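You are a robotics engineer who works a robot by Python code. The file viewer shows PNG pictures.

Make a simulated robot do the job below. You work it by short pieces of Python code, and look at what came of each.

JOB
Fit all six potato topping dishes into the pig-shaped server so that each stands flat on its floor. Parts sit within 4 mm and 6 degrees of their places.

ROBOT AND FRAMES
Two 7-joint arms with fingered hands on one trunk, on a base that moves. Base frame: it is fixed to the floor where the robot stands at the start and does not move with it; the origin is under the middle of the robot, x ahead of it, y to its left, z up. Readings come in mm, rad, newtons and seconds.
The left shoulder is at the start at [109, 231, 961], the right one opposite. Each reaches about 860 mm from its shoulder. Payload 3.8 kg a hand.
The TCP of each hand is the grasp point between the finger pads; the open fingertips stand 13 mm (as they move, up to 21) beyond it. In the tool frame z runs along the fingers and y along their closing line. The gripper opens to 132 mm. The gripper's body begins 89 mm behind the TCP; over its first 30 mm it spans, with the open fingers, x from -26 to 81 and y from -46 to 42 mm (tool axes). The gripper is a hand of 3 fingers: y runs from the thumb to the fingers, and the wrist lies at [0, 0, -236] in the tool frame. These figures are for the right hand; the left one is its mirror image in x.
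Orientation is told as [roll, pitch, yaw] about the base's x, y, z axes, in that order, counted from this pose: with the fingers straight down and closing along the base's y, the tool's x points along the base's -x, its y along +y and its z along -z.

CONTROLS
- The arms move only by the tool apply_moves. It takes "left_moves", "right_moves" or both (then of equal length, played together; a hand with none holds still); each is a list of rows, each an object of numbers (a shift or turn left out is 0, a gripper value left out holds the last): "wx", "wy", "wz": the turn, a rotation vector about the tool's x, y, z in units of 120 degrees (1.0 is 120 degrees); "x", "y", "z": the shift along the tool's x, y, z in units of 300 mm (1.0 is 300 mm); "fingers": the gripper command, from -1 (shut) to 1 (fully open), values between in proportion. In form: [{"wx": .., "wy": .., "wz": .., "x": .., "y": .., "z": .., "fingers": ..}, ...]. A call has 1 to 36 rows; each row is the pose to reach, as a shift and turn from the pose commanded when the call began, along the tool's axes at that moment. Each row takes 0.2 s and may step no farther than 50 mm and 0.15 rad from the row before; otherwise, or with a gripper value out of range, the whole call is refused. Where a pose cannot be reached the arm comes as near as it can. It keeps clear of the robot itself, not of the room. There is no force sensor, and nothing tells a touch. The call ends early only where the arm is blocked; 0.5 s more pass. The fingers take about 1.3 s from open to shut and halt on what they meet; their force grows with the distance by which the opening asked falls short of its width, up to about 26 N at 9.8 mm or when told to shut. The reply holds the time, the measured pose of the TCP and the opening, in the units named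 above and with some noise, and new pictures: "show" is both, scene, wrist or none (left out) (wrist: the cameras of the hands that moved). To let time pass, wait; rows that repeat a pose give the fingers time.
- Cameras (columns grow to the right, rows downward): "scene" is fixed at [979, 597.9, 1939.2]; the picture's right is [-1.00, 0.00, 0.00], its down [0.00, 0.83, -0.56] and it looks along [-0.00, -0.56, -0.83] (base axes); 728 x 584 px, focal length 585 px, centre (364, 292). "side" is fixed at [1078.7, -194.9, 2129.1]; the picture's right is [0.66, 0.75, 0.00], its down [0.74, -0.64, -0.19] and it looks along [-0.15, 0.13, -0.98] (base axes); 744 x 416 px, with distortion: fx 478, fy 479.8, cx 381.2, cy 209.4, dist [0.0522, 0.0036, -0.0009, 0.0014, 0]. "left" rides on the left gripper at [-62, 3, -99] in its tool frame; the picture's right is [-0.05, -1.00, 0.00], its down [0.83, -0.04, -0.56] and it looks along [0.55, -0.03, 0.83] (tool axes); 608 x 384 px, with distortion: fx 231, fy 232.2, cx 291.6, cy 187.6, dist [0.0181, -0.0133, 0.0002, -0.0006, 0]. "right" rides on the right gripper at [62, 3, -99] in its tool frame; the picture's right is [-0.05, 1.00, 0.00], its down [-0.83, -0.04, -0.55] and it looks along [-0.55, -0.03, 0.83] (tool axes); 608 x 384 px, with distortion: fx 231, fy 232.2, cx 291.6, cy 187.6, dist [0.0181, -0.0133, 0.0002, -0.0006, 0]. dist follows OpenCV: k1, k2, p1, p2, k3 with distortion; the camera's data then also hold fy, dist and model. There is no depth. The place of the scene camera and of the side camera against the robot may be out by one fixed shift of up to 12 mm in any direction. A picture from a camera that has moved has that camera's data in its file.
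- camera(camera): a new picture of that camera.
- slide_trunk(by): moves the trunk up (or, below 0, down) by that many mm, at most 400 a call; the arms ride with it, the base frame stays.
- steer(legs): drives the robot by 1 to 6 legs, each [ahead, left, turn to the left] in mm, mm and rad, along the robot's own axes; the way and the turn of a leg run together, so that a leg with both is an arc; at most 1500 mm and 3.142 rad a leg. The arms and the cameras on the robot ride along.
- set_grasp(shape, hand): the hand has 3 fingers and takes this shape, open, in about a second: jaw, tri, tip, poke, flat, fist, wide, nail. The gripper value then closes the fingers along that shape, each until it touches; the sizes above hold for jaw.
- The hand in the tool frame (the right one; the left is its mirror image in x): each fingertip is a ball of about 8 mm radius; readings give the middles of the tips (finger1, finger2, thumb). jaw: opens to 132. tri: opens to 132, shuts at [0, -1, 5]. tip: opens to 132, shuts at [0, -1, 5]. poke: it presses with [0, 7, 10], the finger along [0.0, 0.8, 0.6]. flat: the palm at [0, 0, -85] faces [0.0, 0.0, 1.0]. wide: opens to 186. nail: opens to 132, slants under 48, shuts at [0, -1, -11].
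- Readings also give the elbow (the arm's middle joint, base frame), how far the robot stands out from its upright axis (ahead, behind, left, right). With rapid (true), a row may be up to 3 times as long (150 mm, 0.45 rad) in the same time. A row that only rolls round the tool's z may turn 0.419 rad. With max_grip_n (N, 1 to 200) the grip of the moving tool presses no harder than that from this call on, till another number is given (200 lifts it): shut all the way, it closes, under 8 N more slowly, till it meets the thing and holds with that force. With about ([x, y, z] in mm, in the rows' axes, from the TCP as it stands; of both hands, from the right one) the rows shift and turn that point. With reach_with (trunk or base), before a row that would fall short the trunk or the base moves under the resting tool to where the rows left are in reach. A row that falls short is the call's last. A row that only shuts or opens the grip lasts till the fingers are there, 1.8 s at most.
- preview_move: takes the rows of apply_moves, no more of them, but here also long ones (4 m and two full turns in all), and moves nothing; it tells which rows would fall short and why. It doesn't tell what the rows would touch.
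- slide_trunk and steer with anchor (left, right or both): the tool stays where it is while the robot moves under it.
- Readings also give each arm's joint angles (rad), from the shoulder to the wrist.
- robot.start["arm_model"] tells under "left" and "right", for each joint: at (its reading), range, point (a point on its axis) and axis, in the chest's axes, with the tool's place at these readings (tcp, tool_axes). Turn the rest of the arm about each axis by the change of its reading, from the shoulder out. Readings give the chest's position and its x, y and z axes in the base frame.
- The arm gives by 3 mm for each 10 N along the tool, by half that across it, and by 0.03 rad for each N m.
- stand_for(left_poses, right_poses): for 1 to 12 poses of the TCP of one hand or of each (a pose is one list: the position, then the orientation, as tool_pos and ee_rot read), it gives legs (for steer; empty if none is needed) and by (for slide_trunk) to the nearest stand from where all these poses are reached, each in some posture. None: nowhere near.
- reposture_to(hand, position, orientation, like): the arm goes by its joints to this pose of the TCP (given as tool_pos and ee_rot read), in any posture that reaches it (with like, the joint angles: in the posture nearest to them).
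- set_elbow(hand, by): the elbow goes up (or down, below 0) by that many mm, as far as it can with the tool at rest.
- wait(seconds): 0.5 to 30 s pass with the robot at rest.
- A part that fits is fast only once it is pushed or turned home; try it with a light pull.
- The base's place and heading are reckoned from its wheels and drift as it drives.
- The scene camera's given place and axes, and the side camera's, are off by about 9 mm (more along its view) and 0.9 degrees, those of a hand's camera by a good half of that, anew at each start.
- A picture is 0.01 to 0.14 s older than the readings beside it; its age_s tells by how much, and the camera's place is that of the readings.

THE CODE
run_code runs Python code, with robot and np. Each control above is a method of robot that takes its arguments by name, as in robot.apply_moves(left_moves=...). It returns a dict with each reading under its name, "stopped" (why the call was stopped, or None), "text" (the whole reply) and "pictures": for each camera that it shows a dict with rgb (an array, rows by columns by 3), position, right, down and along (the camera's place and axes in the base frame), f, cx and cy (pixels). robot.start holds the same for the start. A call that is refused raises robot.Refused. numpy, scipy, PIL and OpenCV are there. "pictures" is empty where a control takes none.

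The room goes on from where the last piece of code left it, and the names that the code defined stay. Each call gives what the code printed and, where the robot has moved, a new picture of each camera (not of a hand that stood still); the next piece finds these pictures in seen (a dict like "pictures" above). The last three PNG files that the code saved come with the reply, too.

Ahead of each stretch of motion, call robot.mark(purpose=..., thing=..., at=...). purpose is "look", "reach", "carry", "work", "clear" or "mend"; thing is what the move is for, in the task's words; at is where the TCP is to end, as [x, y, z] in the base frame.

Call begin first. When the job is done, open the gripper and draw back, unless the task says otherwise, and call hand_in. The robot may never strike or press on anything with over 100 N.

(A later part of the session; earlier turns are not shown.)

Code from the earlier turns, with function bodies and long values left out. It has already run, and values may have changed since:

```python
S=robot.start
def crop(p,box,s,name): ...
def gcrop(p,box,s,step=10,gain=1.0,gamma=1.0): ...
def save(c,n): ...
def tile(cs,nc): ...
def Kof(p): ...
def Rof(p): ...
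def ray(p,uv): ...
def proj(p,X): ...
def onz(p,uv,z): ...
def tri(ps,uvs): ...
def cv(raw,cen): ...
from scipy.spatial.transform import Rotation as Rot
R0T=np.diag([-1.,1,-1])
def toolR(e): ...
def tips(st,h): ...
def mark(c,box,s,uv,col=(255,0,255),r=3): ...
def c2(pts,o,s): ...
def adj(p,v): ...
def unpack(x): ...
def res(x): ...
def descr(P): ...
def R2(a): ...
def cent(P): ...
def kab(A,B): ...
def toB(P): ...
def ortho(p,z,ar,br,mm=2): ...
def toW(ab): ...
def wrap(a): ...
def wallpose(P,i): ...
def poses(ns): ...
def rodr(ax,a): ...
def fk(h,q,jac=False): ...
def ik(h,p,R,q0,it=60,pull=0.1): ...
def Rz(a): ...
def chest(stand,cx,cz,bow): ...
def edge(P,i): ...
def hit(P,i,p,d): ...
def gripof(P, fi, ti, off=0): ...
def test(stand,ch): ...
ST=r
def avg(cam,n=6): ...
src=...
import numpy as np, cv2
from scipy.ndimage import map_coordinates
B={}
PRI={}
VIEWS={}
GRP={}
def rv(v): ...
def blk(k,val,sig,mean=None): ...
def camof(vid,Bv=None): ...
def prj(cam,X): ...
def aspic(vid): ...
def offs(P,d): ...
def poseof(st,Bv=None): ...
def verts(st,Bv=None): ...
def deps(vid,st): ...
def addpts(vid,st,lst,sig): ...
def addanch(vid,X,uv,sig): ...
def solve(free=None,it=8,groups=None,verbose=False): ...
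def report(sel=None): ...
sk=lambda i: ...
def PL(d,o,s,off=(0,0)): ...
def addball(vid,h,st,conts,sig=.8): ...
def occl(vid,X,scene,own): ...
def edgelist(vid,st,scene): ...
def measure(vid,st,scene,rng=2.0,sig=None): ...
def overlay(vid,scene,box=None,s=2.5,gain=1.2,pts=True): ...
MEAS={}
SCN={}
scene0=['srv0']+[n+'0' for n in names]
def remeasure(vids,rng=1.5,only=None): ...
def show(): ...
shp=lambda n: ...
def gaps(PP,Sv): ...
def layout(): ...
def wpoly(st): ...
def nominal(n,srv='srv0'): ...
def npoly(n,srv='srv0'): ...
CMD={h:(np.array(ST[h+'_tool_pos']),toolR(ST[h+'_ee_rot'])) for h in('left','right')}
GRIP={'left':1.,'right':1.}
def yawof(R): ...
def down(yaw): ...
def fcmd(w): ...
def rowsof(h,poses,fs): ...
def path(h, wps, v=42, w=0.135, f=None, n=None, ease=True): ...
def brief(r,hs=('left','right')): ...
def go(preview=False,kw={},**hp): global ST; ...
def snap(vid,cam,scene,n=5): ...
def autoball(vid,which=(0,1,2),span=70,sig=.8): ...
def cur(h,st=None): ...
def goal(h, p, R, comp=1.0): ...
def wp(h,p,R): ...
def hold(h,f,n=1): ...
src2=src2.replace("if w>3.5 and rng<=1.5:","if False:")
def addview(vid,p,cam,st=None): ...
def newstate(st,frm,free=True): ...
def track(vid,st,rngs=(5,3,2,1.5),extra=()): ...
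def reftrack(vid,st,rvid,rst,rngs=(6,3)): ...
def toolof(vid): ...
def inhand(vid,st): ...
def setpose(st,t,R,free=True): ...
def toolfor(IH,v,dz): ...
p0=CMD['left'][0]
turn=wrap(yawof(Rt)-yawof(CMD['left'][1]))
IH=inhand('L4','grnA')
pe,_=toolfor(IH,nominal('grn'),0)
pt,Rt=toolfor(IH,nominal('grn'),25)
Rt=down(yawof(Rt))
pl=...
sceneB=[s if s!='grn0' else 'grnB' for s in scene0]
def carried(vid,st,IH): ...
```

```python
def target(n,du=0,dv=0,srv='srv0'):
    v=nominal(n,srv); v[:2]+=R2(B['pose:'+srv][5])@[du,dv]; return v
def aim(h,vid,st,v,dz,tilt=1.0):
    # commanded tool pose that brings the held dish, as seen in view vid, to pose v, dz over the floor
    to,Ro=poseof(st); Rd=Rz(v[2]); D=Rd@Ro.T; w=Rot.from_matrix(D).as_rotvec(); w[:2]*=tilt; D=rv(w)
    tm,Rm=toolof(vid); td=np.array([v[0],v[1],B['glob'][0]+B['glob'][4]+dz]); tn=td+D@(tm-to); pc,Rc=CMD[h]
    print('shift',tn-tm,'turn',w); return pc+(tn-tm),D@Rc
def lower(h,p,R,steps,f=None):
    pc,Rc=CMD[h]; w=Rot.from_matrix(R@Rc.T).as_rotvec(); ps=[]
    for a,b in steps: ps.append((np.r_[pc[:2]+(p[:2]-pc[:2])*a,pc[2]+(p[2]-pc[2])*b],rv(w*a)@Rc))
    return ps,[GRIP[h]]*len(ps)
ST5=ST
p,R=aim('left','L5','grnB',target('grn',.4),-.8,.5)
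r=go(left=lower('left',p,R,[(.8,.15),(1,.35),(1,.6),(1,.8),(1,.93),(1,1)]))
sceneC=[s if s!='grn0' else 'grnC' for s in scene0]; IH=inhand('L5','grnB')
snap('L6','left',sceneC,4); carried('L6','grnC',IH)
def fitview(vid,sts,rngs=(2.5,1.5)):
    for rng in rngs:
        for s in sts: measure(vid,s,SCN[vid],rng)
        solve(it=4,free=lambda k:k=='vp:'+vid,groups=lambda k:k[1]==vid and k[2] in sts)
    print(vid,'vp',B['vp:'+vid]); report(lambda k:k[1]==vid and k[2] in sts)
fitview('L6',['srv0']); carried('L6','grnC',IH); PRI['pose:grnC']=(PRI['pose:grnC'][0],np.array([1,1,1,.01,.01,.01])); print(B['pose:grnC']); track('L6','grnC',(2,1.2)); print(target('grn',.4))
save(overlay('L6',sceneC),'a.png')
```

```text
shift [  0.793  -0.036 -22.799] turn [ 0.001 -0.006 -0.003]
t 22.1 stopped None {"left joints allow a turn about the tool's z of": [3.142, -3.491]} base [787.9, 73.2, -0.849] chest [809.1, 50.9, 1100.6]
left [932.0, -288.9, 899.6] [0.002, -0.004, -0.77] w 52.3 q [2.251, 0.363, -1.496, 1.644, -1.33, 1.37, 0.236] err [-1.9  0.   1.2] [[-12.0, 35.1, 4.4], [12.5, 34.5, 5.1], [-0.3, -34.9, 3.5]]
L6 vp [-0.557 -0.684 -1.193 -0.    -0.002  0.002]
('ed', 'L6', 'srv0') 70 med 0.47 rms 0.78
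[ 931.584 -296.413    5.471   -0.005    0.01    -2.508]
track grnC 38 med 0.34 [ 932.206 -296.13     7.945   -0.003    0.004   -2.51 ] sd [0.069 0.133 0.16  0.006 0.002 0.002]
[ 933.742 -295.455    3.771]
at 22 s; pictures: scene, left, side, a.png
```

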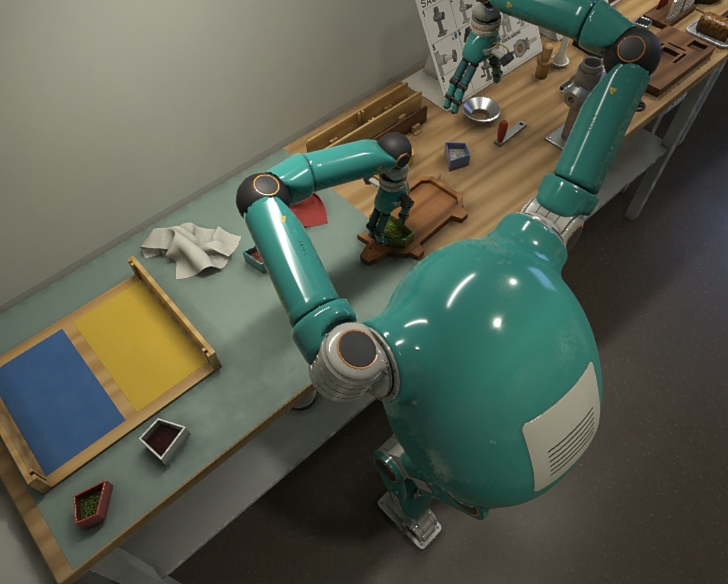

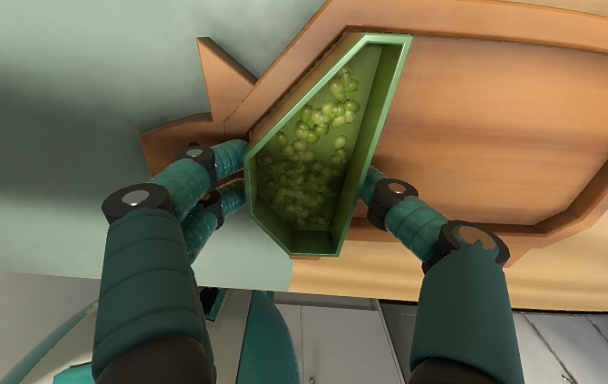

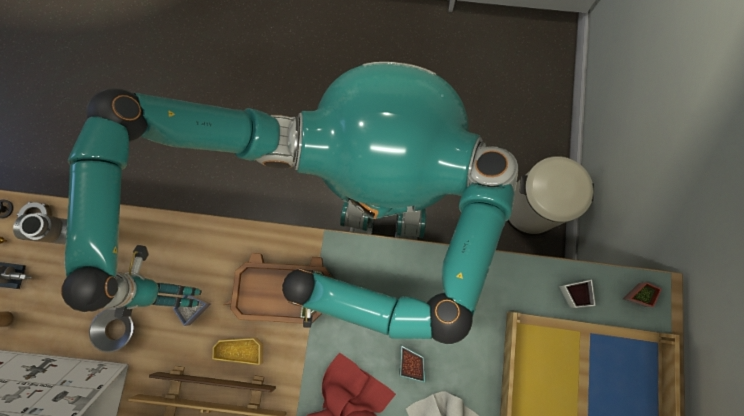

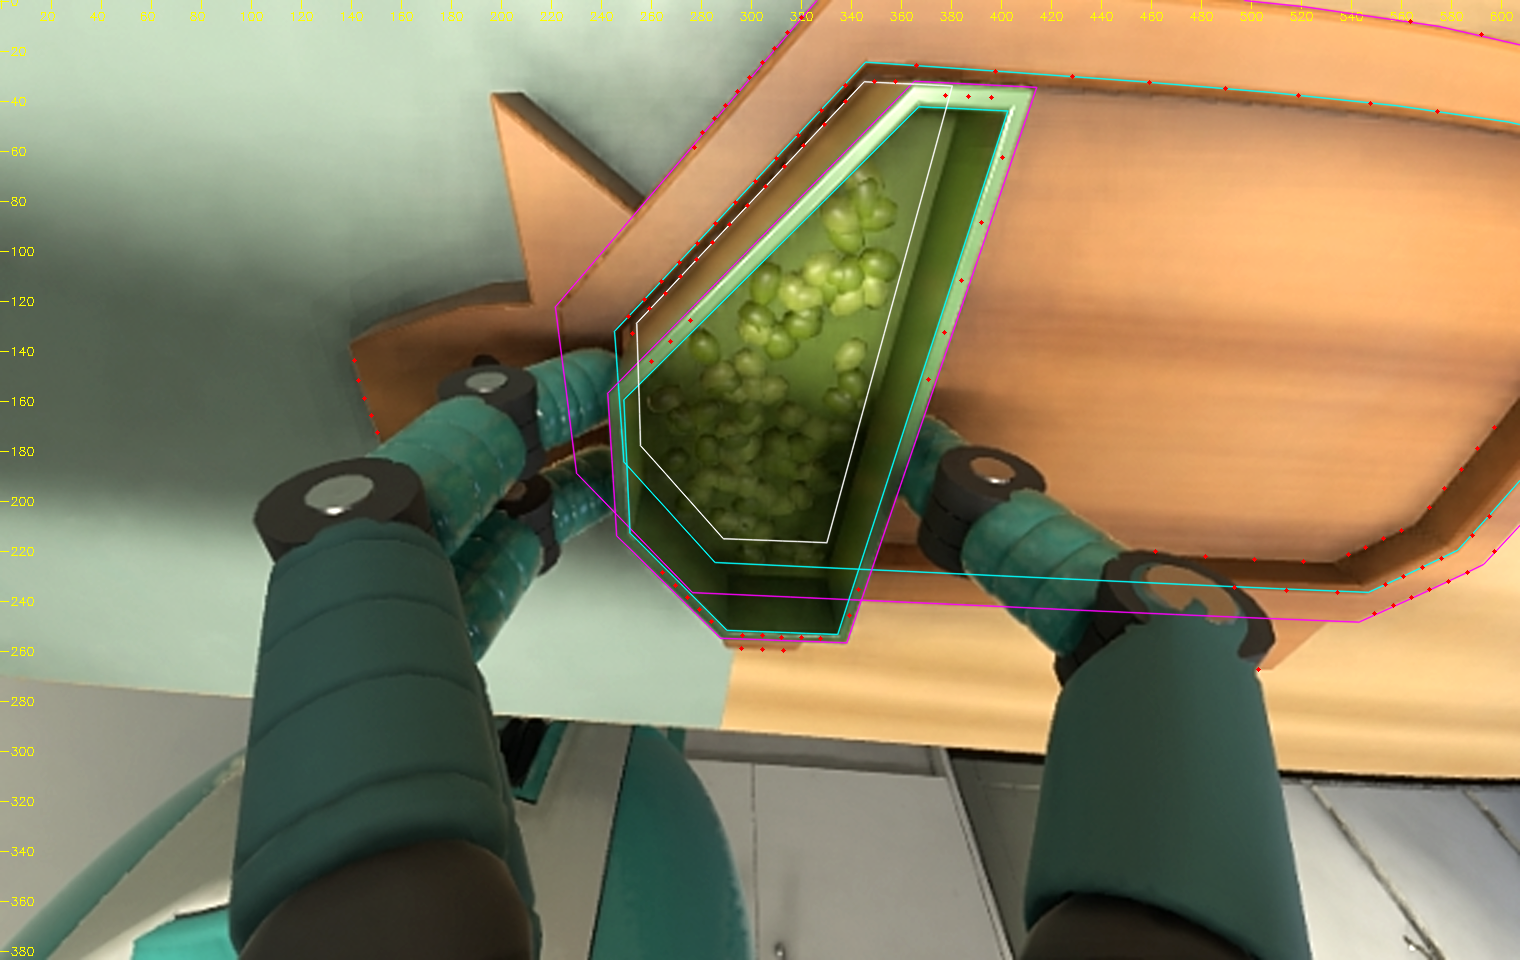

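```python
for h in('left','right'):
    t,R=cur(h,S); p=S['pictures'][h]; print(h,R.T@(p['position']-t))
for v in['L1','L2','L3','L4','L5','L6','R1']:
    p=VIEWS[v]; t,R=cur(p['cam'],p['st']); print(v,R.T@(p['position']-t),p['spread'],(p['R0']@R).round(4)[[0,2]].ravel())
print(seen['left']['position'],VIEWS['L6']['position'],ST['text'])
```

```text
left [-63.394   2.963 -98.573]
right [ 61.703   5.062 -97.386]
L1 [-61.599   3.201 -98.523] [0. 0. 0.] [-0.053 -0.999 -0.001  0.554 -0.03   0.832]
L2 [-63.77    2.305 -98.157] [0. 0. 0.] [-0.051 -0.999  0.001  0.554 -0.028  0.832]
L3 [-62.826   2.716 -99.358] [0. 0. 0.] [-0.053 -0.999  0.003  0.553 -0.027  0.833]
L4 [-62.728   2.734 -99.358] [0. 0. 0.] [-0.053 -0.999  0.003  0.553 -0.027  0.833]
L5 [-62.555   3.889 -98.56 ] [0. 0. 0.] [-0.052 -0.999 -0.001  0.554 -0.03   0.832]
L6 [ -62.908    4.118 -100.441] [0. 0. 0.] [-0.05  -0.999 -0.     0.556 -0.028  0.831]
R1 [ 61.458   3.699 -97.462] [0. 0. 0.] [-0.053  0.999  0.    -0.555 -0.03   0.832]
[ 979.6 -329.6 1000.3] [ 979.6 -329.6 1000.3] time_s: 22.1
left_tool_pos: [932.0, -288.9, 899.6]
left_ee_rot: [0.002, -0.004, -0.77]
left_gripper_width: 52.3
left_shape: jaw
left_fingertips: [[-12.0, 35.1, 4.4], [12.5, 34.5, 5.1], [-0.3, -34.9, 3.5]]
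left_joint angles: [2.251, 0.363, -1.496, 1.644, -1.33, 1.37, 0.236]
left_elbow: [1160.8, -108.8, 1190.3]
right_tool_pos: [744.9, -519.7, 1103.6]
right_ee_rot: [0.0, -0.001, -0.853]
right_gripper_width: 131.6
right_shape: jaw
right_fingertips: [[12.1, 75.0, 4.6], [-12.5, 73.4, 4.9], [-0.5, -75.1, 3.7]]
right_joint angles: [0.387, 2.368, 0.112, 1.606, -0.801, 1.58, 1.785]
right_elbow: [517.1, -325.2, 1314.3]
left joints allow a turn about the tool's z of: [3.142, -3.491]
trunk travel left (down, up): [-399.0, 83.0]
robot x, y, heading: [787.9, 73.2, -0.849]
stands out: [463.0, 280.0, 305.0, 539.0]
chest position: [809.1, 50.9, 1100.6]
chest axes: [[0.6018, -0.6878, -0.4058], [0.7525, 0.6585, -0.0001], [0.2673, -0.3053, 0.914]]
at 22 s; pictures: none, as the robot has not moved
```

```python
MOUNT={'left':np.array([-62.6,3.2,-99.]),'right':np.array([62.,3.5,-98.5])}
def mrot(h):
    M=np.mean([VIEWS[v]['R0']@cur(h,VIEWS[v]['st'])[1] for v in VIEWS if VIEWS[v]['cam']==h],0); U,_,V=np.linalg.svd(M); return U@V
MROT={h:mrot(h) for h in MOUNT}
def toolof(vid):
    p=VIEWS[vid]; h=p['cam']; w=B['vp:'+vid]; R=rv(w[3:])@p['R0'].T@MROT[h]; return p['position']+w[:3]-R@MOUNT[h],R
for k in PRI:
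    if k.startswith('vp:'): PRI[k]=(PRI[k][0],np.array([.8]*3+[.002]*3))
def addview(vid,p,cam,st=None):
    p=dict(p); p['cam']=cam; p['R0']=Rof(p); p['st']=st; VIEWS[vid]=p
    if cam in('left','right'): blk('vp:'+vid,np.zeros(6),[.8]*3+[.002]*3)
for v in('L3','L4','L5','L6'): print(v,toolof(v)[0],cur('left',VIEWS[v]['st'])[0])
print(inhand('L4','grnA')[0],inhand('L5','grnB')[0],inhand('L6','grnC')[0])
IH=inhand('L6','grnC')
p,R=aim('left','L6','grnC',target('grn',.4),-.5,.5)
r=go(left=lower('left',p,R,[(1,.4),(1,1)]))
sceneD=[s if s!='grn0' else 'grnD' for s in scene0]
def held(vid,h,n,st,scene,IH,refs,sig=(1,1,1,.01,.01,.01),rngs=(2,1.2)):
    snap(vid,h,scene,4); carried(vid,st,IH); fitview(vid,refs); carried(vid,st,IH); PRI['pose:'+st]=(PRI['pose:'+st][0],np.array(sig,float)); print('pred',B['pose:'+st]); track(vid,st,rngs)
    print('tool',toolof(vid)[0],'cmd',CMD[h][0],'over floor %.1f'%(B['pose:'+st][2]-B['glob'][4]),'off nominal (u,v)',(B['pose:'+st][:2]-nominal(n)[:2])@R2(B['pose:srv0'][5]),'deg %.2f'%np.degrees(wrap(B['pose:'+st][5]-nominal(n)[2])))
held('L7','left','grn','grnD',sceneD,IH,['srv0'])
save(overlay('L7',sceneD),'a.png')
```

```text
L3 [1251.256  -64.238  892.858] [1251.   -65.2  892.9]
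L4 [1251.447  -64.375  892.506] [1251.1  -65.2  892.5]
L5 [ 933.053 -288.398  918.662] [ 933.2 -288.6  918.9]
L6 [ 932.241 -289.068  899.906] [ 932.  -288.9  899.6]
[-4.712 -4.629 29.605] [-4.679 -5.301 29.786] [-4.802 -5.146 29.274]
shift [ 1.495  0.627 -4.259] turn [ 0.002 -0.002 -0.002]
!!! OFF time_s: 22.7
left_tool_pos: [932.1, -288.7, 899.2]
left_ee_rot: [0.004, -0.012, -0.778]
left_gripper_width: 52.3
left_shape: jaw
left_fingertips: [[-12.0, 35.1, 4.4], [12.5, 34.5, 5.1], [-0.3, -34.9, 3.5]]
left_joint angles: [2.253, 0.361, -1.497, 1.649, -1.337, 1.37, 0.236]
left_elbow: [1160.8, -108.8, 1190.3]
right_tool_pos: [744.6, -519.6, 1103.7]
right_ee_rot: [0.0, -0.001, -0.853]
right_gripper_width: 131.6
right_shape: jaw
right_fingertips: [[12.1, 75.0, 4.6], [-12.5, 73.4, 4.9], [-0.5, -75.1, 3.7]]
right_joint angles: [0.387, 2.368, 0.112, 1.606, -0.801, 1.58, 1.785]
right_elbow: [517.1, -325.2, 1314.3]
left joints allow a turn about the tool's z of: [3.142, -3.491]
trunk travel left (down, up): [-399.0, 83.0]
robot x, y, heading: [787.9, 73.2, -0.849]
stands out: [463.0, 280.0, 305.0, 539.0]
chest position: [808.7, 51.1, 1100.6]
chest axes: [[0.6019, -0.6879, -0.4055], [0.7526, 0.6585, 0.0], [0.267, -0.3052, 0.9141]]
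t 22.7 stopped None {"left joints allow a turn about the tool's z of": [3.142, -3.491]} base [787.9, 73.2, -0.849] chest [808.7, 51.1, 1100.6]
left [932.1, -288.7, 899.2] [0.004, -0.012, -0.778] w 52.3 q [2.253, 0.361, -1.497, 1.649, -1.337, 1.37, 0.236] err [-3.2 -0.4  5.1] [[-12.0, 35.1, 4.4], [12.5, 34.5, 5.1], [-0.3, -34.9, 3.5]]
L7 vp [-0.752 -1.533 -0.321  0.001 -0.     0.002]
('ed', 'L7', 'srv0') 69 med 0.38 rms 0.71
pred [ 932.484 -296.013    7.341   -0.007   -0.001   -2.516]
track grnD 39 med 0.32 [ 932.282 -296.03     7.845   -0.004    0.005   -2.509] sd [0.071 0.129 0.157 0.006 0.002 0.002]
tool [ 932.411 -288.833  899.273] cmd [ 935.347 -288.306  894.095] over floor 3.7 off nominal (u,v) [-1.031  0.645] deg 0.15
at 23 s; pictures: scene, side, a.png
```

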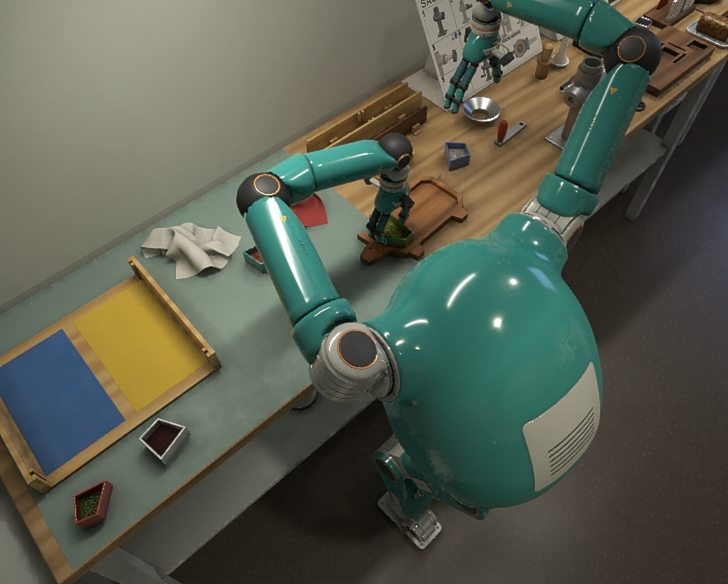

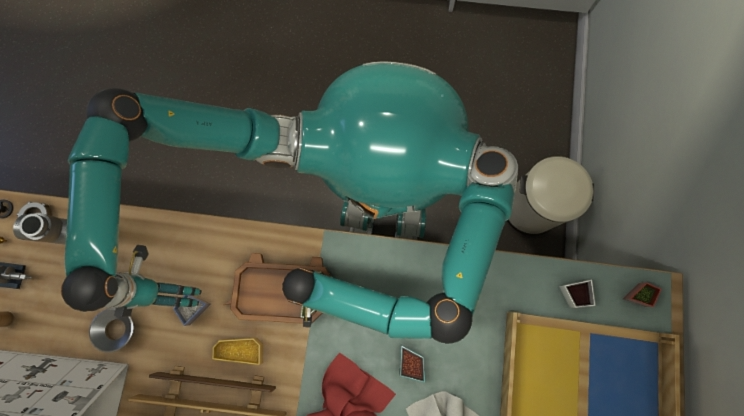

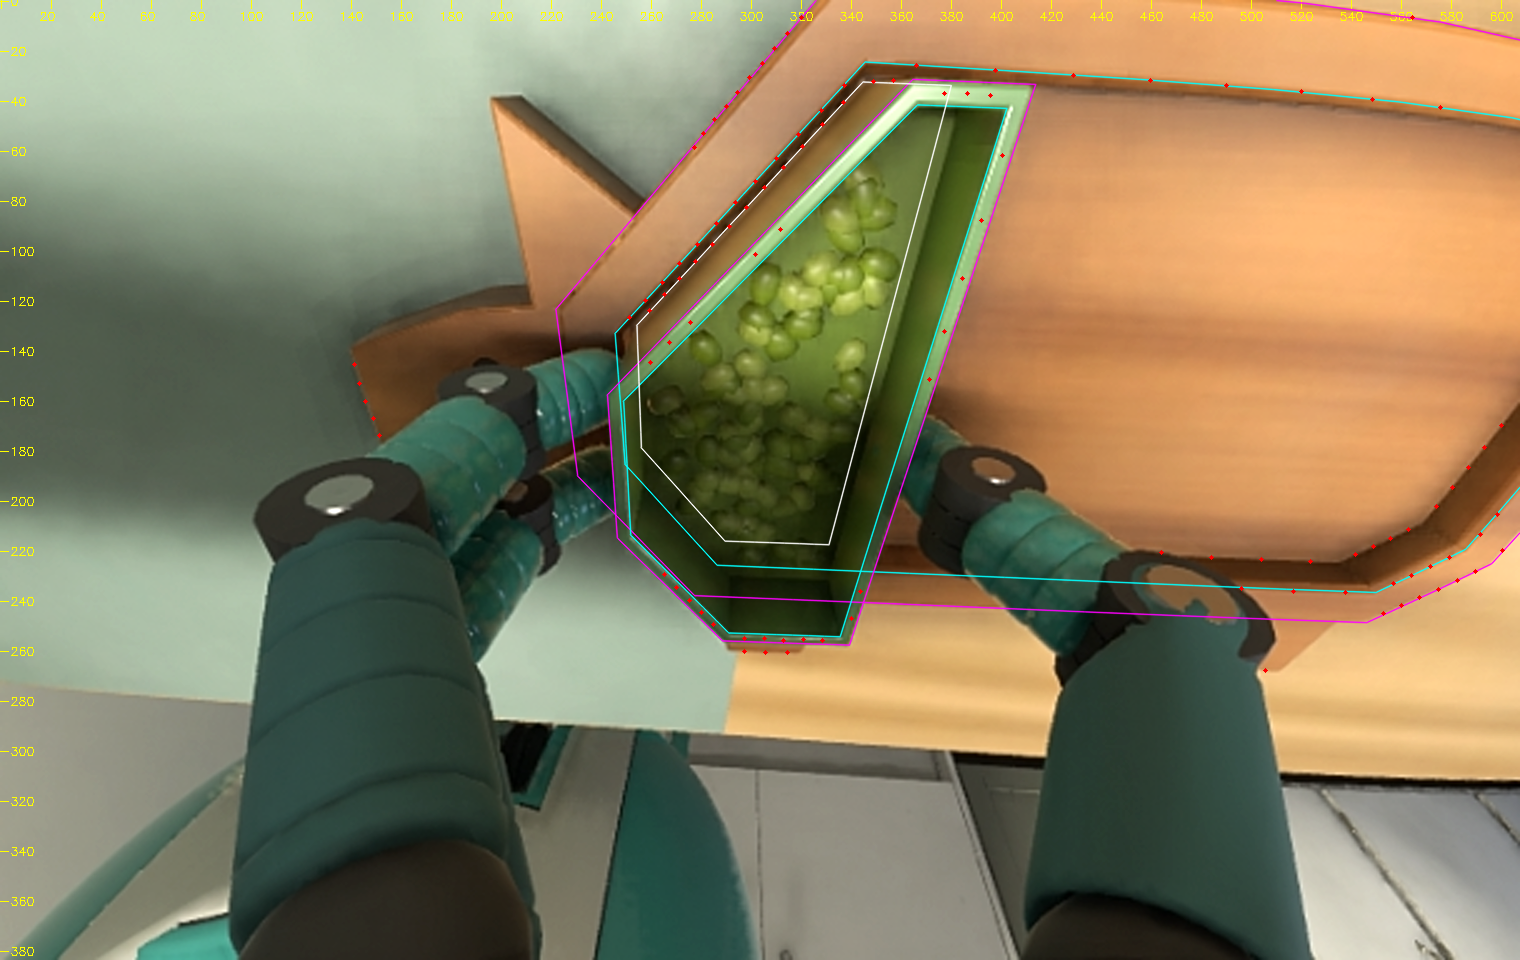

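```python
robot.mark(purpose="clear",thing="green topping dish",at=[934.,-288.,940.])
Rn=down(yawof(CMD['left'][1])); pA=np.array([934.,-288.2,901.5])
r=go(left=([(pA,Rn),(pA,Rn),(pA,Rn)],[-1,-1,fcmd(70)]))
sceneE=[s if s!='grn0' else 'grnE' for s in scene0]
snap('L8','left',sceneE,4); fitview('L8',['srv0']); newstate('grnE','grnD'); PRI['pose:grnE']=(PRI['pose:grnE'][0],np.array([3,3,3,.02,.02,.03])); reftrack('L8','grnE','L7','grnD',(8,4,2)); track('L8','grnE',(1.2,))
print((B['pose:grnE'][:2]-nominal('grn')[:2])@R2(B['pose:srv0'][5]),toolof('L8')[0])
save(overlay('L8',sceneE),'a.png'); save(gcrop(VIEWS['L8'],(440,130,608,270),7,gain=1.5,gamma=.8),'b.png')
snap('R2','right',sceneE,5); save(gcrop(VIEWS['R2'],(460,0,608,130),8,gain=1.5,gamma=.8),'c.png')
```

```text
t 24.2 stopped None {"left joints allow a turn about the tool's z of": [3.142, -3.491]} base [787.9, 73.2, -0.849] chest [809.2, 50.6, 1100.5]
left [932.1, -288.7, 899.9] [0.002, 0.001, -0.78] w 68.8 q [2.25, 0.363, -1.492, 1.642, -1.326, 1.374, 0.227] err [-1.9 -0.5 -1.6] [[-11.5, 42.5, 4.7], [11.9, 42.6, 4.8], [0.4, -44.0, 4.5]]
Traceback (most recent call last):
  File "code29", line 6, in <module>
    snap('L8','left',sceneE,4); fitview('L8',['srv0']); newstate('grnE','grnD'); PRI['pose:grnE']=(PRI['pose:grnE'][0],np.array([3,3,3,.02,.02,.03])); reftrack('L8','grnE','L7','grnD',(8,4,2)); track('L8','grnE',(1.2,))
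                                ~~~~~~~^^^^^^^^^^^^^^^
  File "code26", line 20, in fitview
    for s in sts: measure(vid,s,SCN[vid],rng)
                  ~~~~~~~^^^^^^^^^^^^^^^^^^^^
KeyError: 'pose:grnE'
at 24 s; pictures: scene, left, side
```

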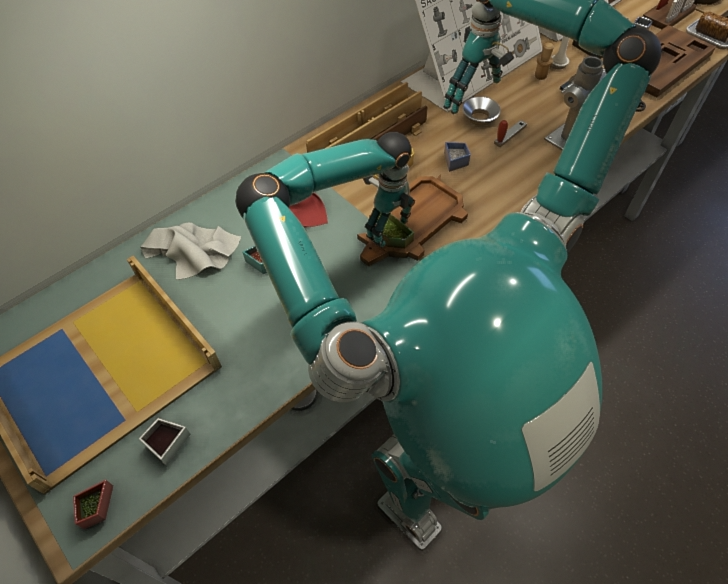

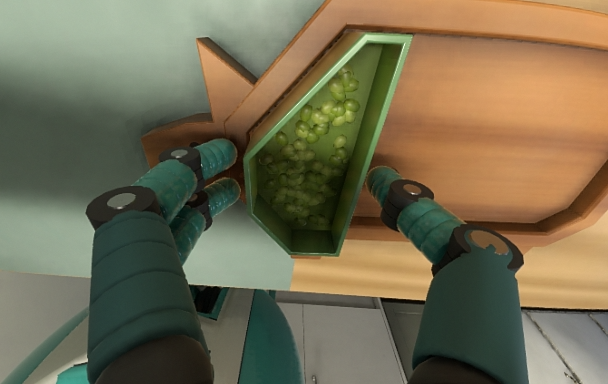

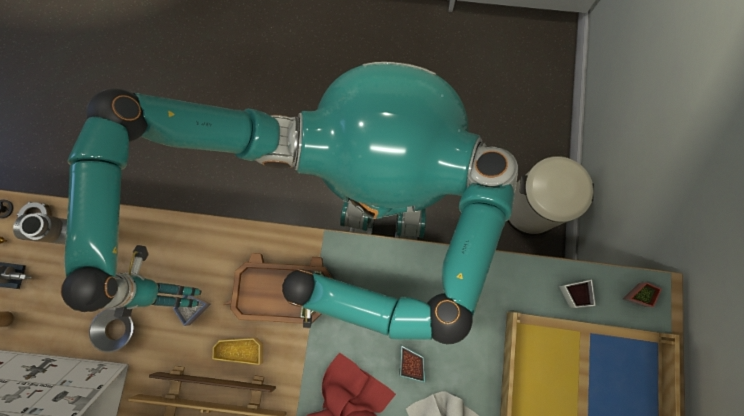

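```python
newstate('grnE','grnD'); fitview('L8',['srv0']); PRI['pose:grnE']=(PRI['pose:grnE'][0],np.array([3,3,3,.02,.02,.03])); reftrack('L8','grnE','L7','grnD',(8,4,2)); track('L8','grnE',(1.2,))
print((B['pose:grnE'][:2]-nominal('grn')[:2])@R2(B['pose:srv0'][5]),toolof('L8')[0])
save(overlay('L8',sceneE),'a.png'); save(gcrop(VIEWS['L8'],(440,130,608,270),7,gain=1.5,gamma=.8),'b.png')
snap('R2','right',sceneE,5); save(gcrop(VIEWS['R2'],(460,0,608,130),8,gain=1.5,gamma=.8),'c.png')
```

```text
L8 vp [-0.293 -0.525  0.083  0.001 -0.001  0.002]
('ed', 'L8', 'srv0') 66 med 0.41 rms 0.73
ref grnE 38 of 39 med 0.13 [ 932.357 -296.155    8.13    -0.01     0.004   -2.512] sd [0.071 0.155 0.198 0.008 0.002 0.003]
track grnE 46 med 0.33 [ 932.349 -296.051    8.019   -0.004    0.003   -2.513] sd [0.07  0.151 0.154 0.007 0.002 0.002]
[-0.998  0.582] [ 932.402 -288.861  900.098]
at 24 s; pictures: a.png, b.png, c.png
```

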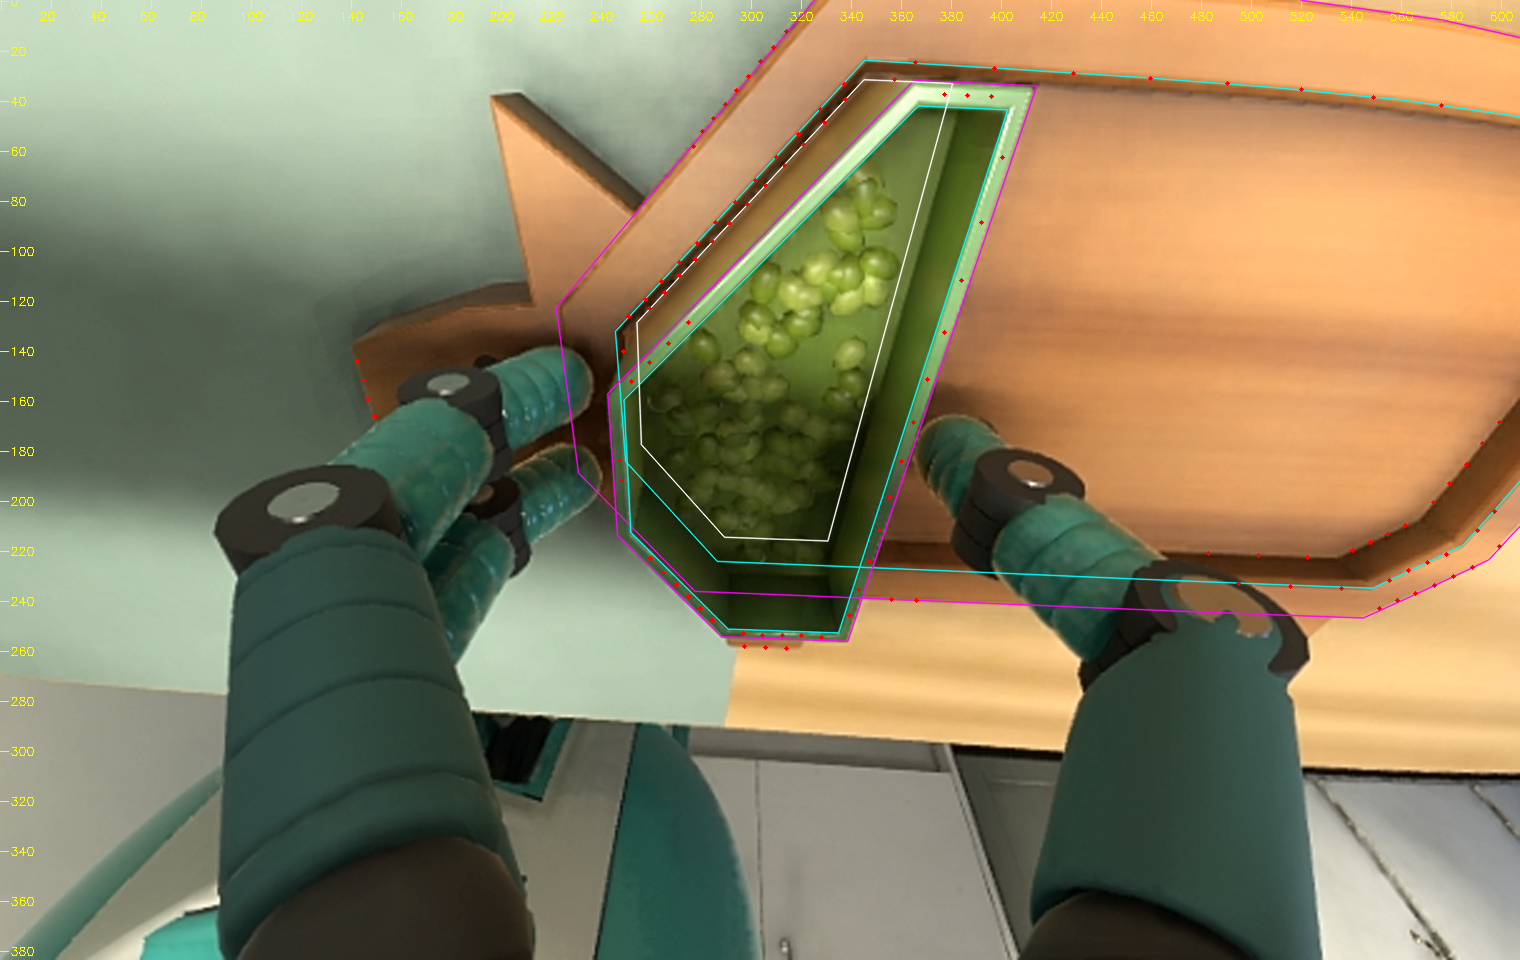

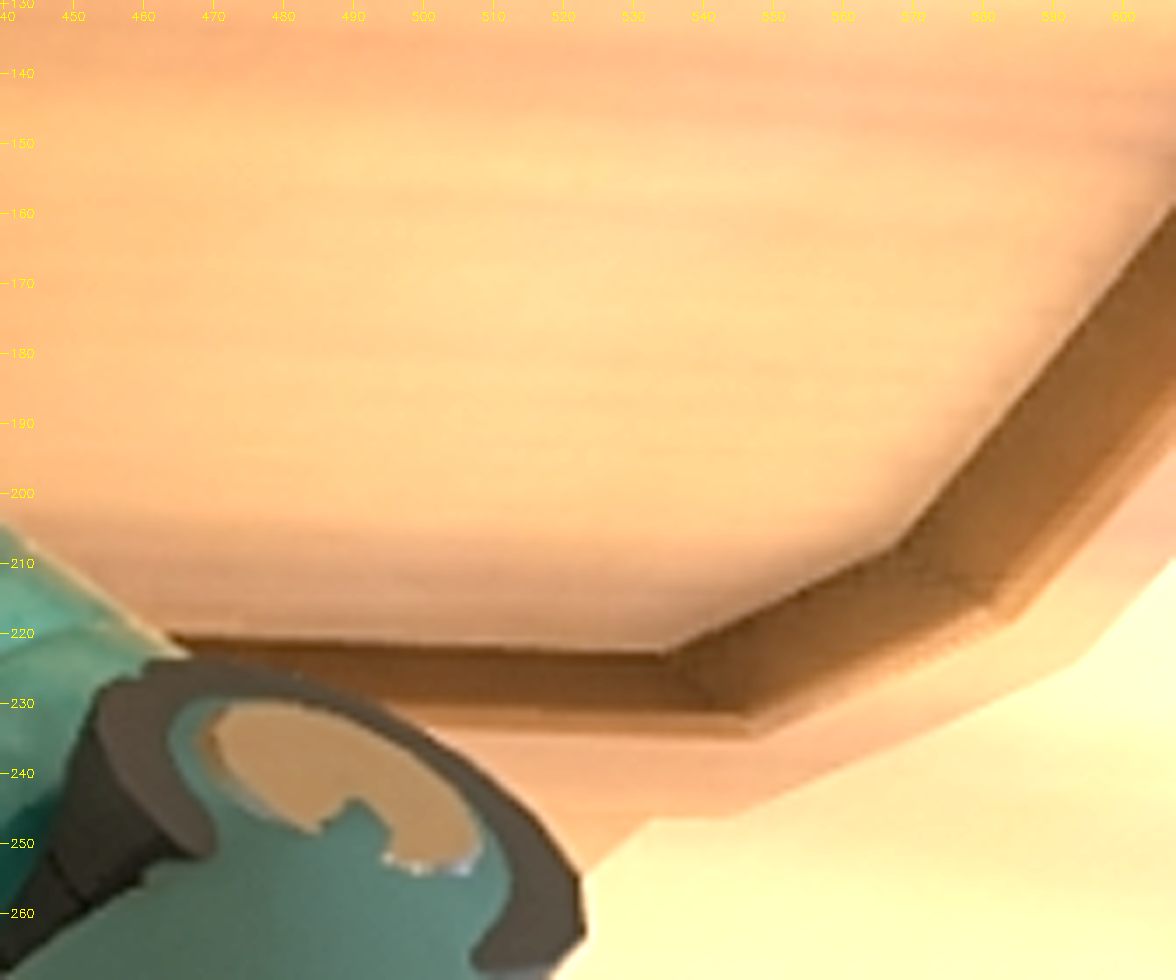

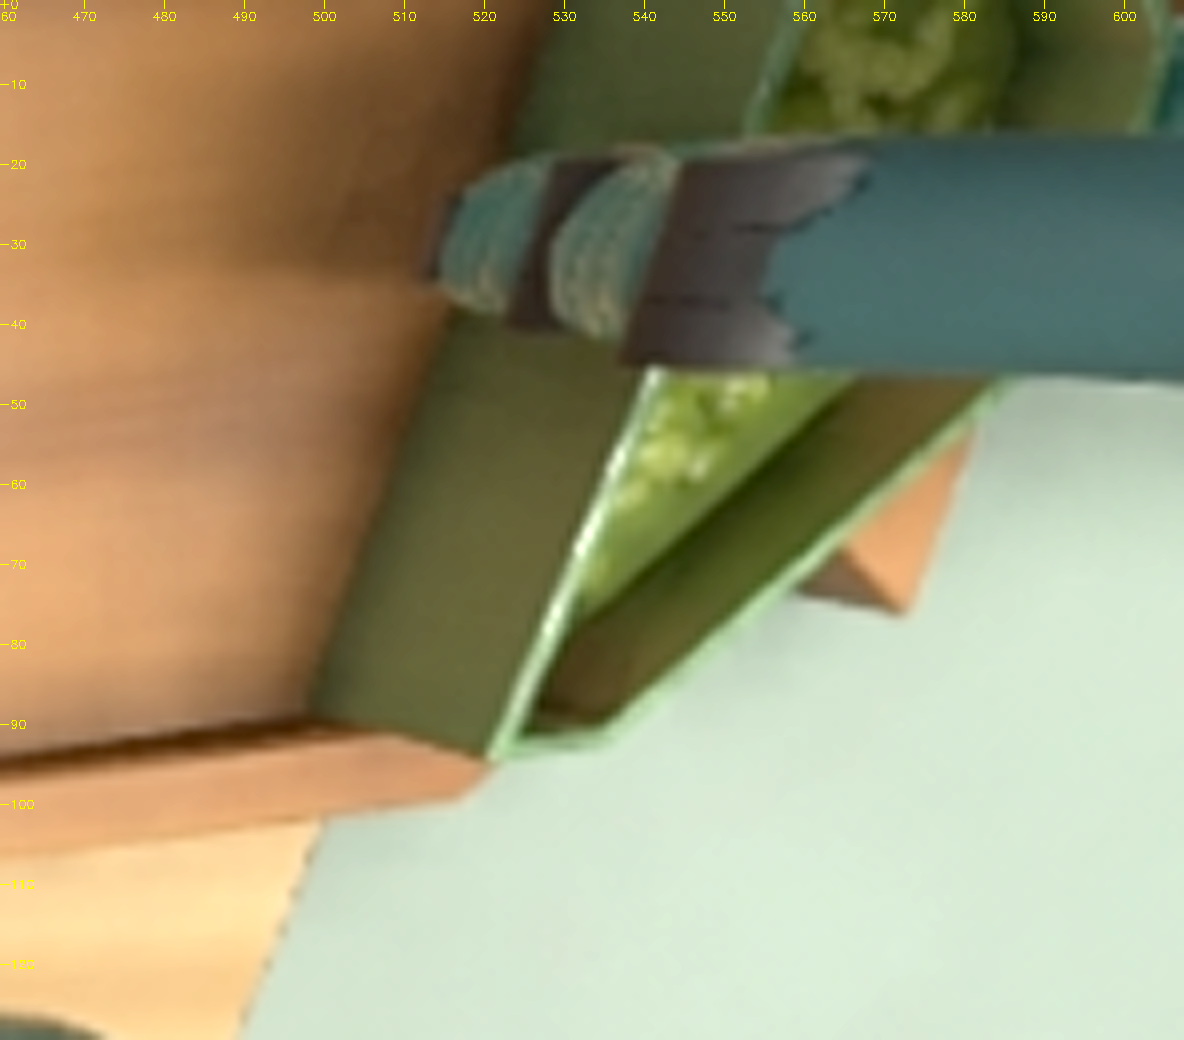

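```python
src=src.replace("I=P[:8]; O=offs(I,g[5]); return {'it':f(I,g[3]),","I=P[:8]; O=offs(I,g[5]); return {'it':f(offs(I,g[6]),g[3]),'ic':f(I,g[3]-g[7]),'im':f(offs(I,g[6]/2),g[3]-g[7]/2),")
exec(src.replace("B={}; PRI={}; VIEWS={}; GRP={}",""))
g_=B['glob']; blk('glob',[g_[0],g_[1],2.8,17.,7.5,13.5,1.5,2.],[10,3,.02,3,3,3,1,1])
P=shp('srv').copy(); P[:8]=offs(P[:8],-1.2); blk('shape:srv',P.ravel(),2.)
src2=src2.replace("""            E.append(('e',('it',i),('it',j),0,1))
            if f<-.15 and not any(s.endswith('in') for s in scene): E.append(('e',('if',i),('if',j),0,1))""",
"""            cam=camof(vid); q=prj(cam,[(V[k][i]+V[k][j])/2 for k in('it','ic')]+[V['it'][i]*.45+V['it'][j]*.55]); tg=q[2]-q[0]; tg/=np.linalg.norm(tg)+1e-9; sep=abs((q[1]-q[0])@[-tg[1],tg[0]])
            if sep>2.3: E+=[('e',('it',i),('it',j),0,1),('e',('ic',i),('ic',j),0,1)]
            else: E.append(('e',('im',i),('im',j),0,1))
            if f<-.15: E.append(('e',('if',i),('if',j),0,1))""")
src2=src2.replace("sgm=s0*np.where(kd=='r',1,1.5)","sgm=s0*np.where(kd=='r',1,1.5)*np.array([2.5 if o[1][0]=='im' else 1 for o in out])")
src2=src2.replace("j=max(pk,key=lambda j:g[j]*np.exp(-(sm[j]/rng)**2))","j=max(pk,key=lambda j:g[j]**.5*np.exp(-(sm[j]/rng)**2*1.5))")
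exec(src2)
for k in [k for k in GRP if k[0]=='pt' and k[2]=='srv0']:
    d,f=GRP[k]; GRP[k]=(d,lambda Bv,f=f:f(Bv)/3)
t,R=poseof('grnE'); setpose('grnin',t,R,False); blk('pose:grnin',[*B['pose:grnin'][:2],0,0,0,B['pose:grnin'][5]],[20,20,.05,.001,.001,.3])
sceneG=[s if s!='grn0' else 'grnin' for s in scene0]; SCN['L8']=sceneG; SCN['R2']=sceneG
for k in [k for k in GRP if k[2] in('grnA','grnB','grnC','grnD','grnE') or k[1] in('L4','L6','L7')]: GRP.pop(k)
for rng in(2,1.5,1.2):
    remeasure(['L8','R2'],rng); remeasure(['L5','L1','R1','L2'],rng,only=['srv0']); remeasure(['sc0','sd0'],rng,only=['srv0']); sg=solve(it=4); print(B['glob'])
show(); LAY=layout(); report(lambda k:k[2] in('srv0','grnin') and k[0]=='ed')
def offn(st,srv='srv0'):
    n=st[:3]; v=nominal(n,srv); print(st,'off nominal (u,v)',(B['pose:'+st][:2]-v[:2])@R2(B['pose:'+srv][5]),'deg %.2f'%np.degrees(wrap(B['pose:'+st][5]-v[2])))
offn('grnin')
save(overlay('L8',sceneG,(300,0,608,270),4.5),'a.png')
```

```text
[861.859  38.      2.784  18.045   6.599  13.389   1.021   1.927]
[861.603  38.095   2.785  18.179   6.598  13.609   1.326   1.48 ]
[861.697  38.015   2.785  18.158   6.596  13.713   1.273   1.326]
cam:left [-5.594  0.599 -4.857  0.    -0.     0.002]
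cam:right [ 1.1    0.961 10.192 -0.005  0.005  0.003]
cam:scene [-14.691   3.589   1.294  -0.006  -0.021   0.014]
cam:side [-12.052   5.793  -7.497   0.003   0.005   0.007]
glob [861.697  38.015   2.785  18.158   6.596  13.713   1.273   1.326]
tipr [7.86  8.183]
yel
 len [116.461  27.698  20.847  84.398  22.32   46.369] 
 ang [ 80.562  97.987 138.13  133.655 133.59  136.076] 
 dir [-138.303  139.684   97.814   51.47     5.059  -38.865] area -5796
blu
 len [52.598 45.691 58.552 72.156] 
 ang [ 80.047 105.041 102.358  72.554] 
 dir [175.091 100.132  22.49  -84.956] area -3176
tea
 len [62.695 71.226 60.373 57.939] 
 ang [ 74.608  99.126  67.011 119.255] 
 dir [-143.854  135.272   22.284  -38.462] area -3730
grn
 len [ 31.177  39.475  33.936  67.43   16.932 115.181] 
 ang [ 94.233 126.818 142.343 137.934 132.706  85.966] 
 dir [-169.635  137.182   99.525   57.459   10.166  -83.868] area -5250
wht
 len [48.586 58.264 70.382 63.661] 
 ang [ 93.616 107.309  79.143  79.931] 
 dir [-125.669  161.64    60.784  -39.285] area -3557
red
 len [58.05  59.965 37.503 50.044] 
 ang [ 99.331  61.297 113.786  85.586] 
 dir [-150.254   91.043   24.828  -69.585] area -2462
 len [ 23.294  83.484  22.824 192.077  40.265  33.966  67.93  170.214] 
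 ang [135.186 134.95  135.409 134.389 127.848 142.207 137.632 132.38 ] 
 dir [ 135.21    90.16    45.569   -0.042  -52.194  -89.987 -132.355 -179.976] area -25196
gaps [0.631 1.717] rms 0.22812968442454887
('ed', 'sc0', 'srv0') 60 med 0.20 rms 0.37
('ed', 'sd0', 'srv0') 62 med 0.42 rms 0.62
('ed', 'L1', 'srv0') 87 med 0.35 rms 0.52
('ed', 'R1', 'srv0') 93 med 0.41 rms 0.62
('ed', 'L2', 'srv0') 15 med 0.26 rms 0.86
('ed', 'L5', 'srv0') 103 med 0.39 rms 0.52
('ed', 'L8', 'srv0') 81 med 0.45 rms 0.65
('ed', 'L8', 'grnin') 34 med 0.26 rms 0.63
('ed', 'R2', 'srv0') 55 med 0.35 rms 0.59
('ed', 'R2', 'grnin') 14 med 0.31 rms 0.41
grnin off nominal (u,v) [-0.973  1.096] deg -0.01
at 24 s; pictures: a.png
```

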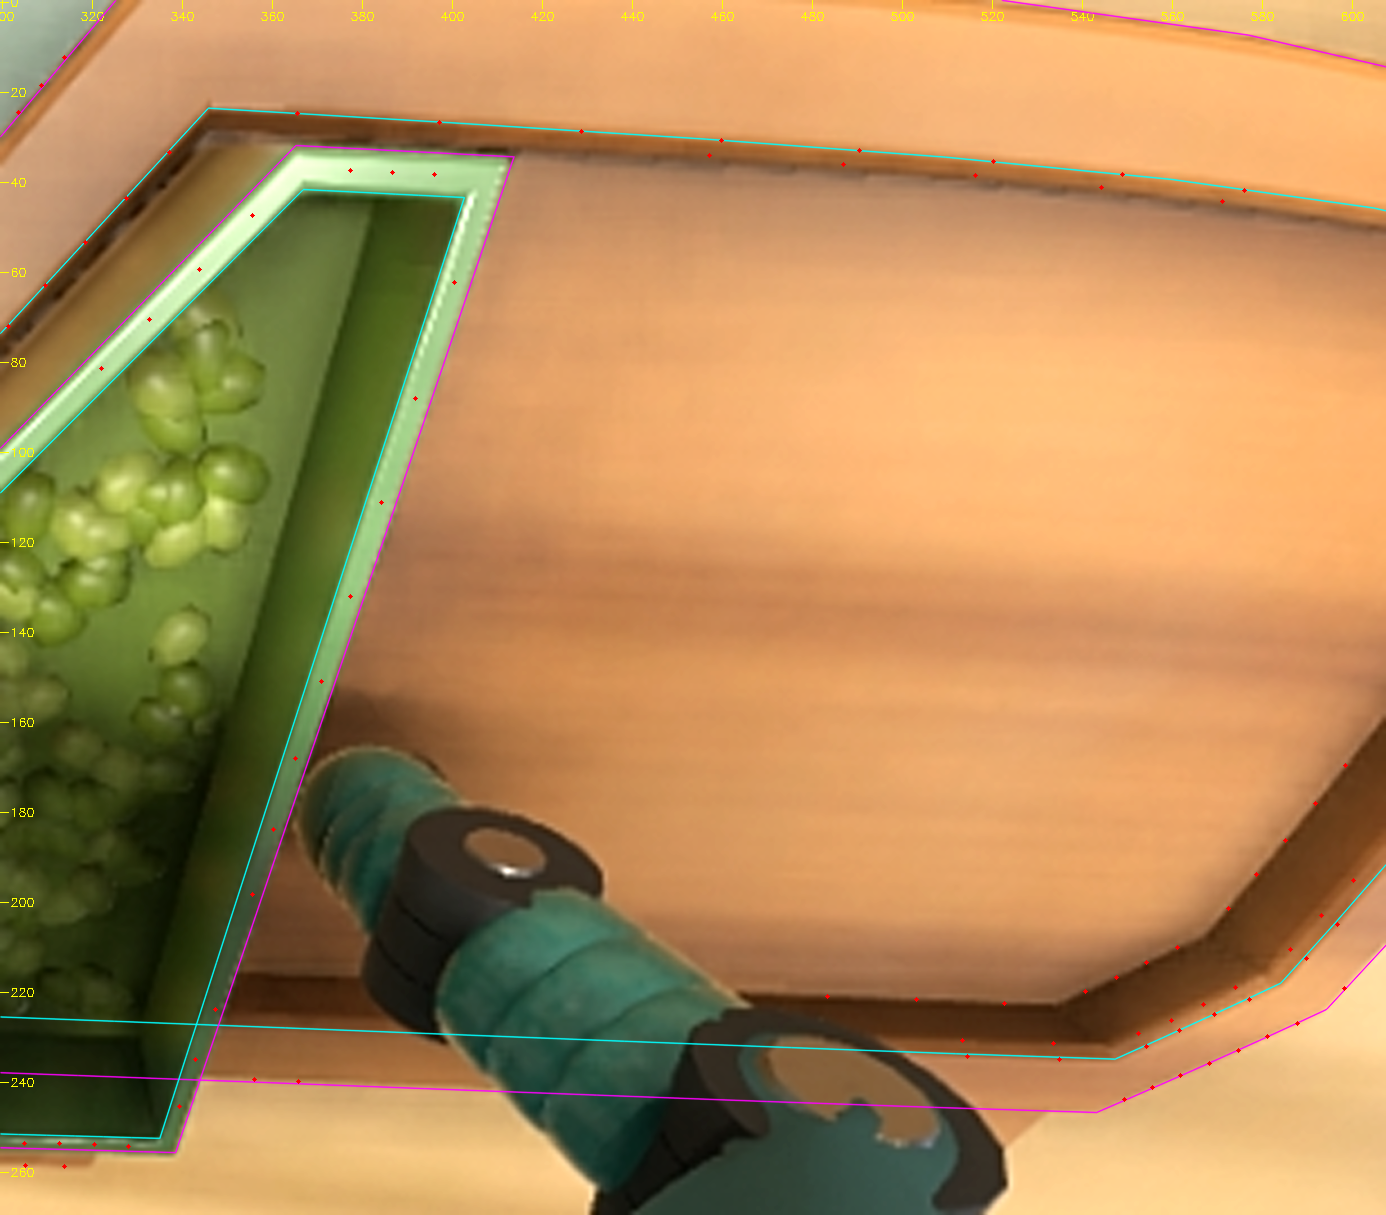

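```python
ua=B['pose:srv0'][5]; U=np.array([np.cos(ua),np.sin(ua),0]); Vv=np.array([-np.sin(ua),np.cos(ua),0])
t,R=toolof('L8'); th_=t+R@np.array(ST['left_fingertips'][2]); a,b,d,nn=edge(wpoly('grnin'),5); gap=(th_[:2]-a)@nn-8; print(gap,th_)
dn=gap+1.9; pc,Rc=CMD['left']
robot.mark(purpose="work",thing="green topping dish",at=[float(x) for x in pc+U*dn])
r=go(left=([(pc+U*dn*k,Rc) for k in(.5,.85,1)],[GRIP['left']]*3))
def newin(st,frm):
    t,R=poseof(frm); blk('pose:'+st,[t[0],t[1],0,0,0,np.arctan2(R[1,0],R[0,0])],[20,20,.05,.001,.001,.3])
newin('grn2in','grnin'); B['pose:grn2in'][:2]+=U[:2]*1.3; sceneG=[s if s!='grn0' else 'grn2in' for s in scene0]
snap('L9','left',sceneG,4); fitview('L9',['srv0'],(3,2,1.2)); track('L9','grn2in',(3,2,1.2)); offn('grn2in')
snap('R3','right',sceneG,4); B['vp:R3']=B['vp:R2'].copy(); fitview('R3',['srv0'],(1.5,)); print(B['vp:R2'])
save(overlay('L9',sceneG),'a.png')
```

```text
6.450598896872302 [ 901.448 -319.474  894.822]
t 25.2 stopped None {"left joints allow a turn about the tool's z of": [3.142, -3.491]} base [787.9, 73.2, -0.849] chest [809.0, 48.9, 1098.3]
left [937.9, -282.1, 901.4] [0.001, -0.001, -0.78] w 69.7 q [2.267, 0.393, -1.511, 1.679, -1.312, 1.353, 0.23] err [-1.9  0.1 -0.1] [[-11.5, 42.5, 4.7], [11.9, 42.6, 4.8], [0.0, -45.6, 3.7]]
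L9 vp [-0.635  0.314 -0.883 -0.001 -0.002  0.002]
('ed', 'L9', 'srv0') 54 med 0.44 rms 1.01
track grn2in 18 med 0.89 [ 934.403 -294.764    0.01    -0.      -0.      -2.544] sd [0.081 0.087 0.048 0.001 0.001 0.002]
grn2in off nominal (u,v) [1.12  0.098] deg -1.72
R3 vp [ 0.405 -0.211 -0.091 -0.001 -0.    -0.001]
('ed', 'R3', 'srv0') 58 med 0.32 rms 0.58
[ 0.717  0.343 -0.617 -0.003  0.    -0.001]
at 25 s; pictures: scene, left, side, a.png
```

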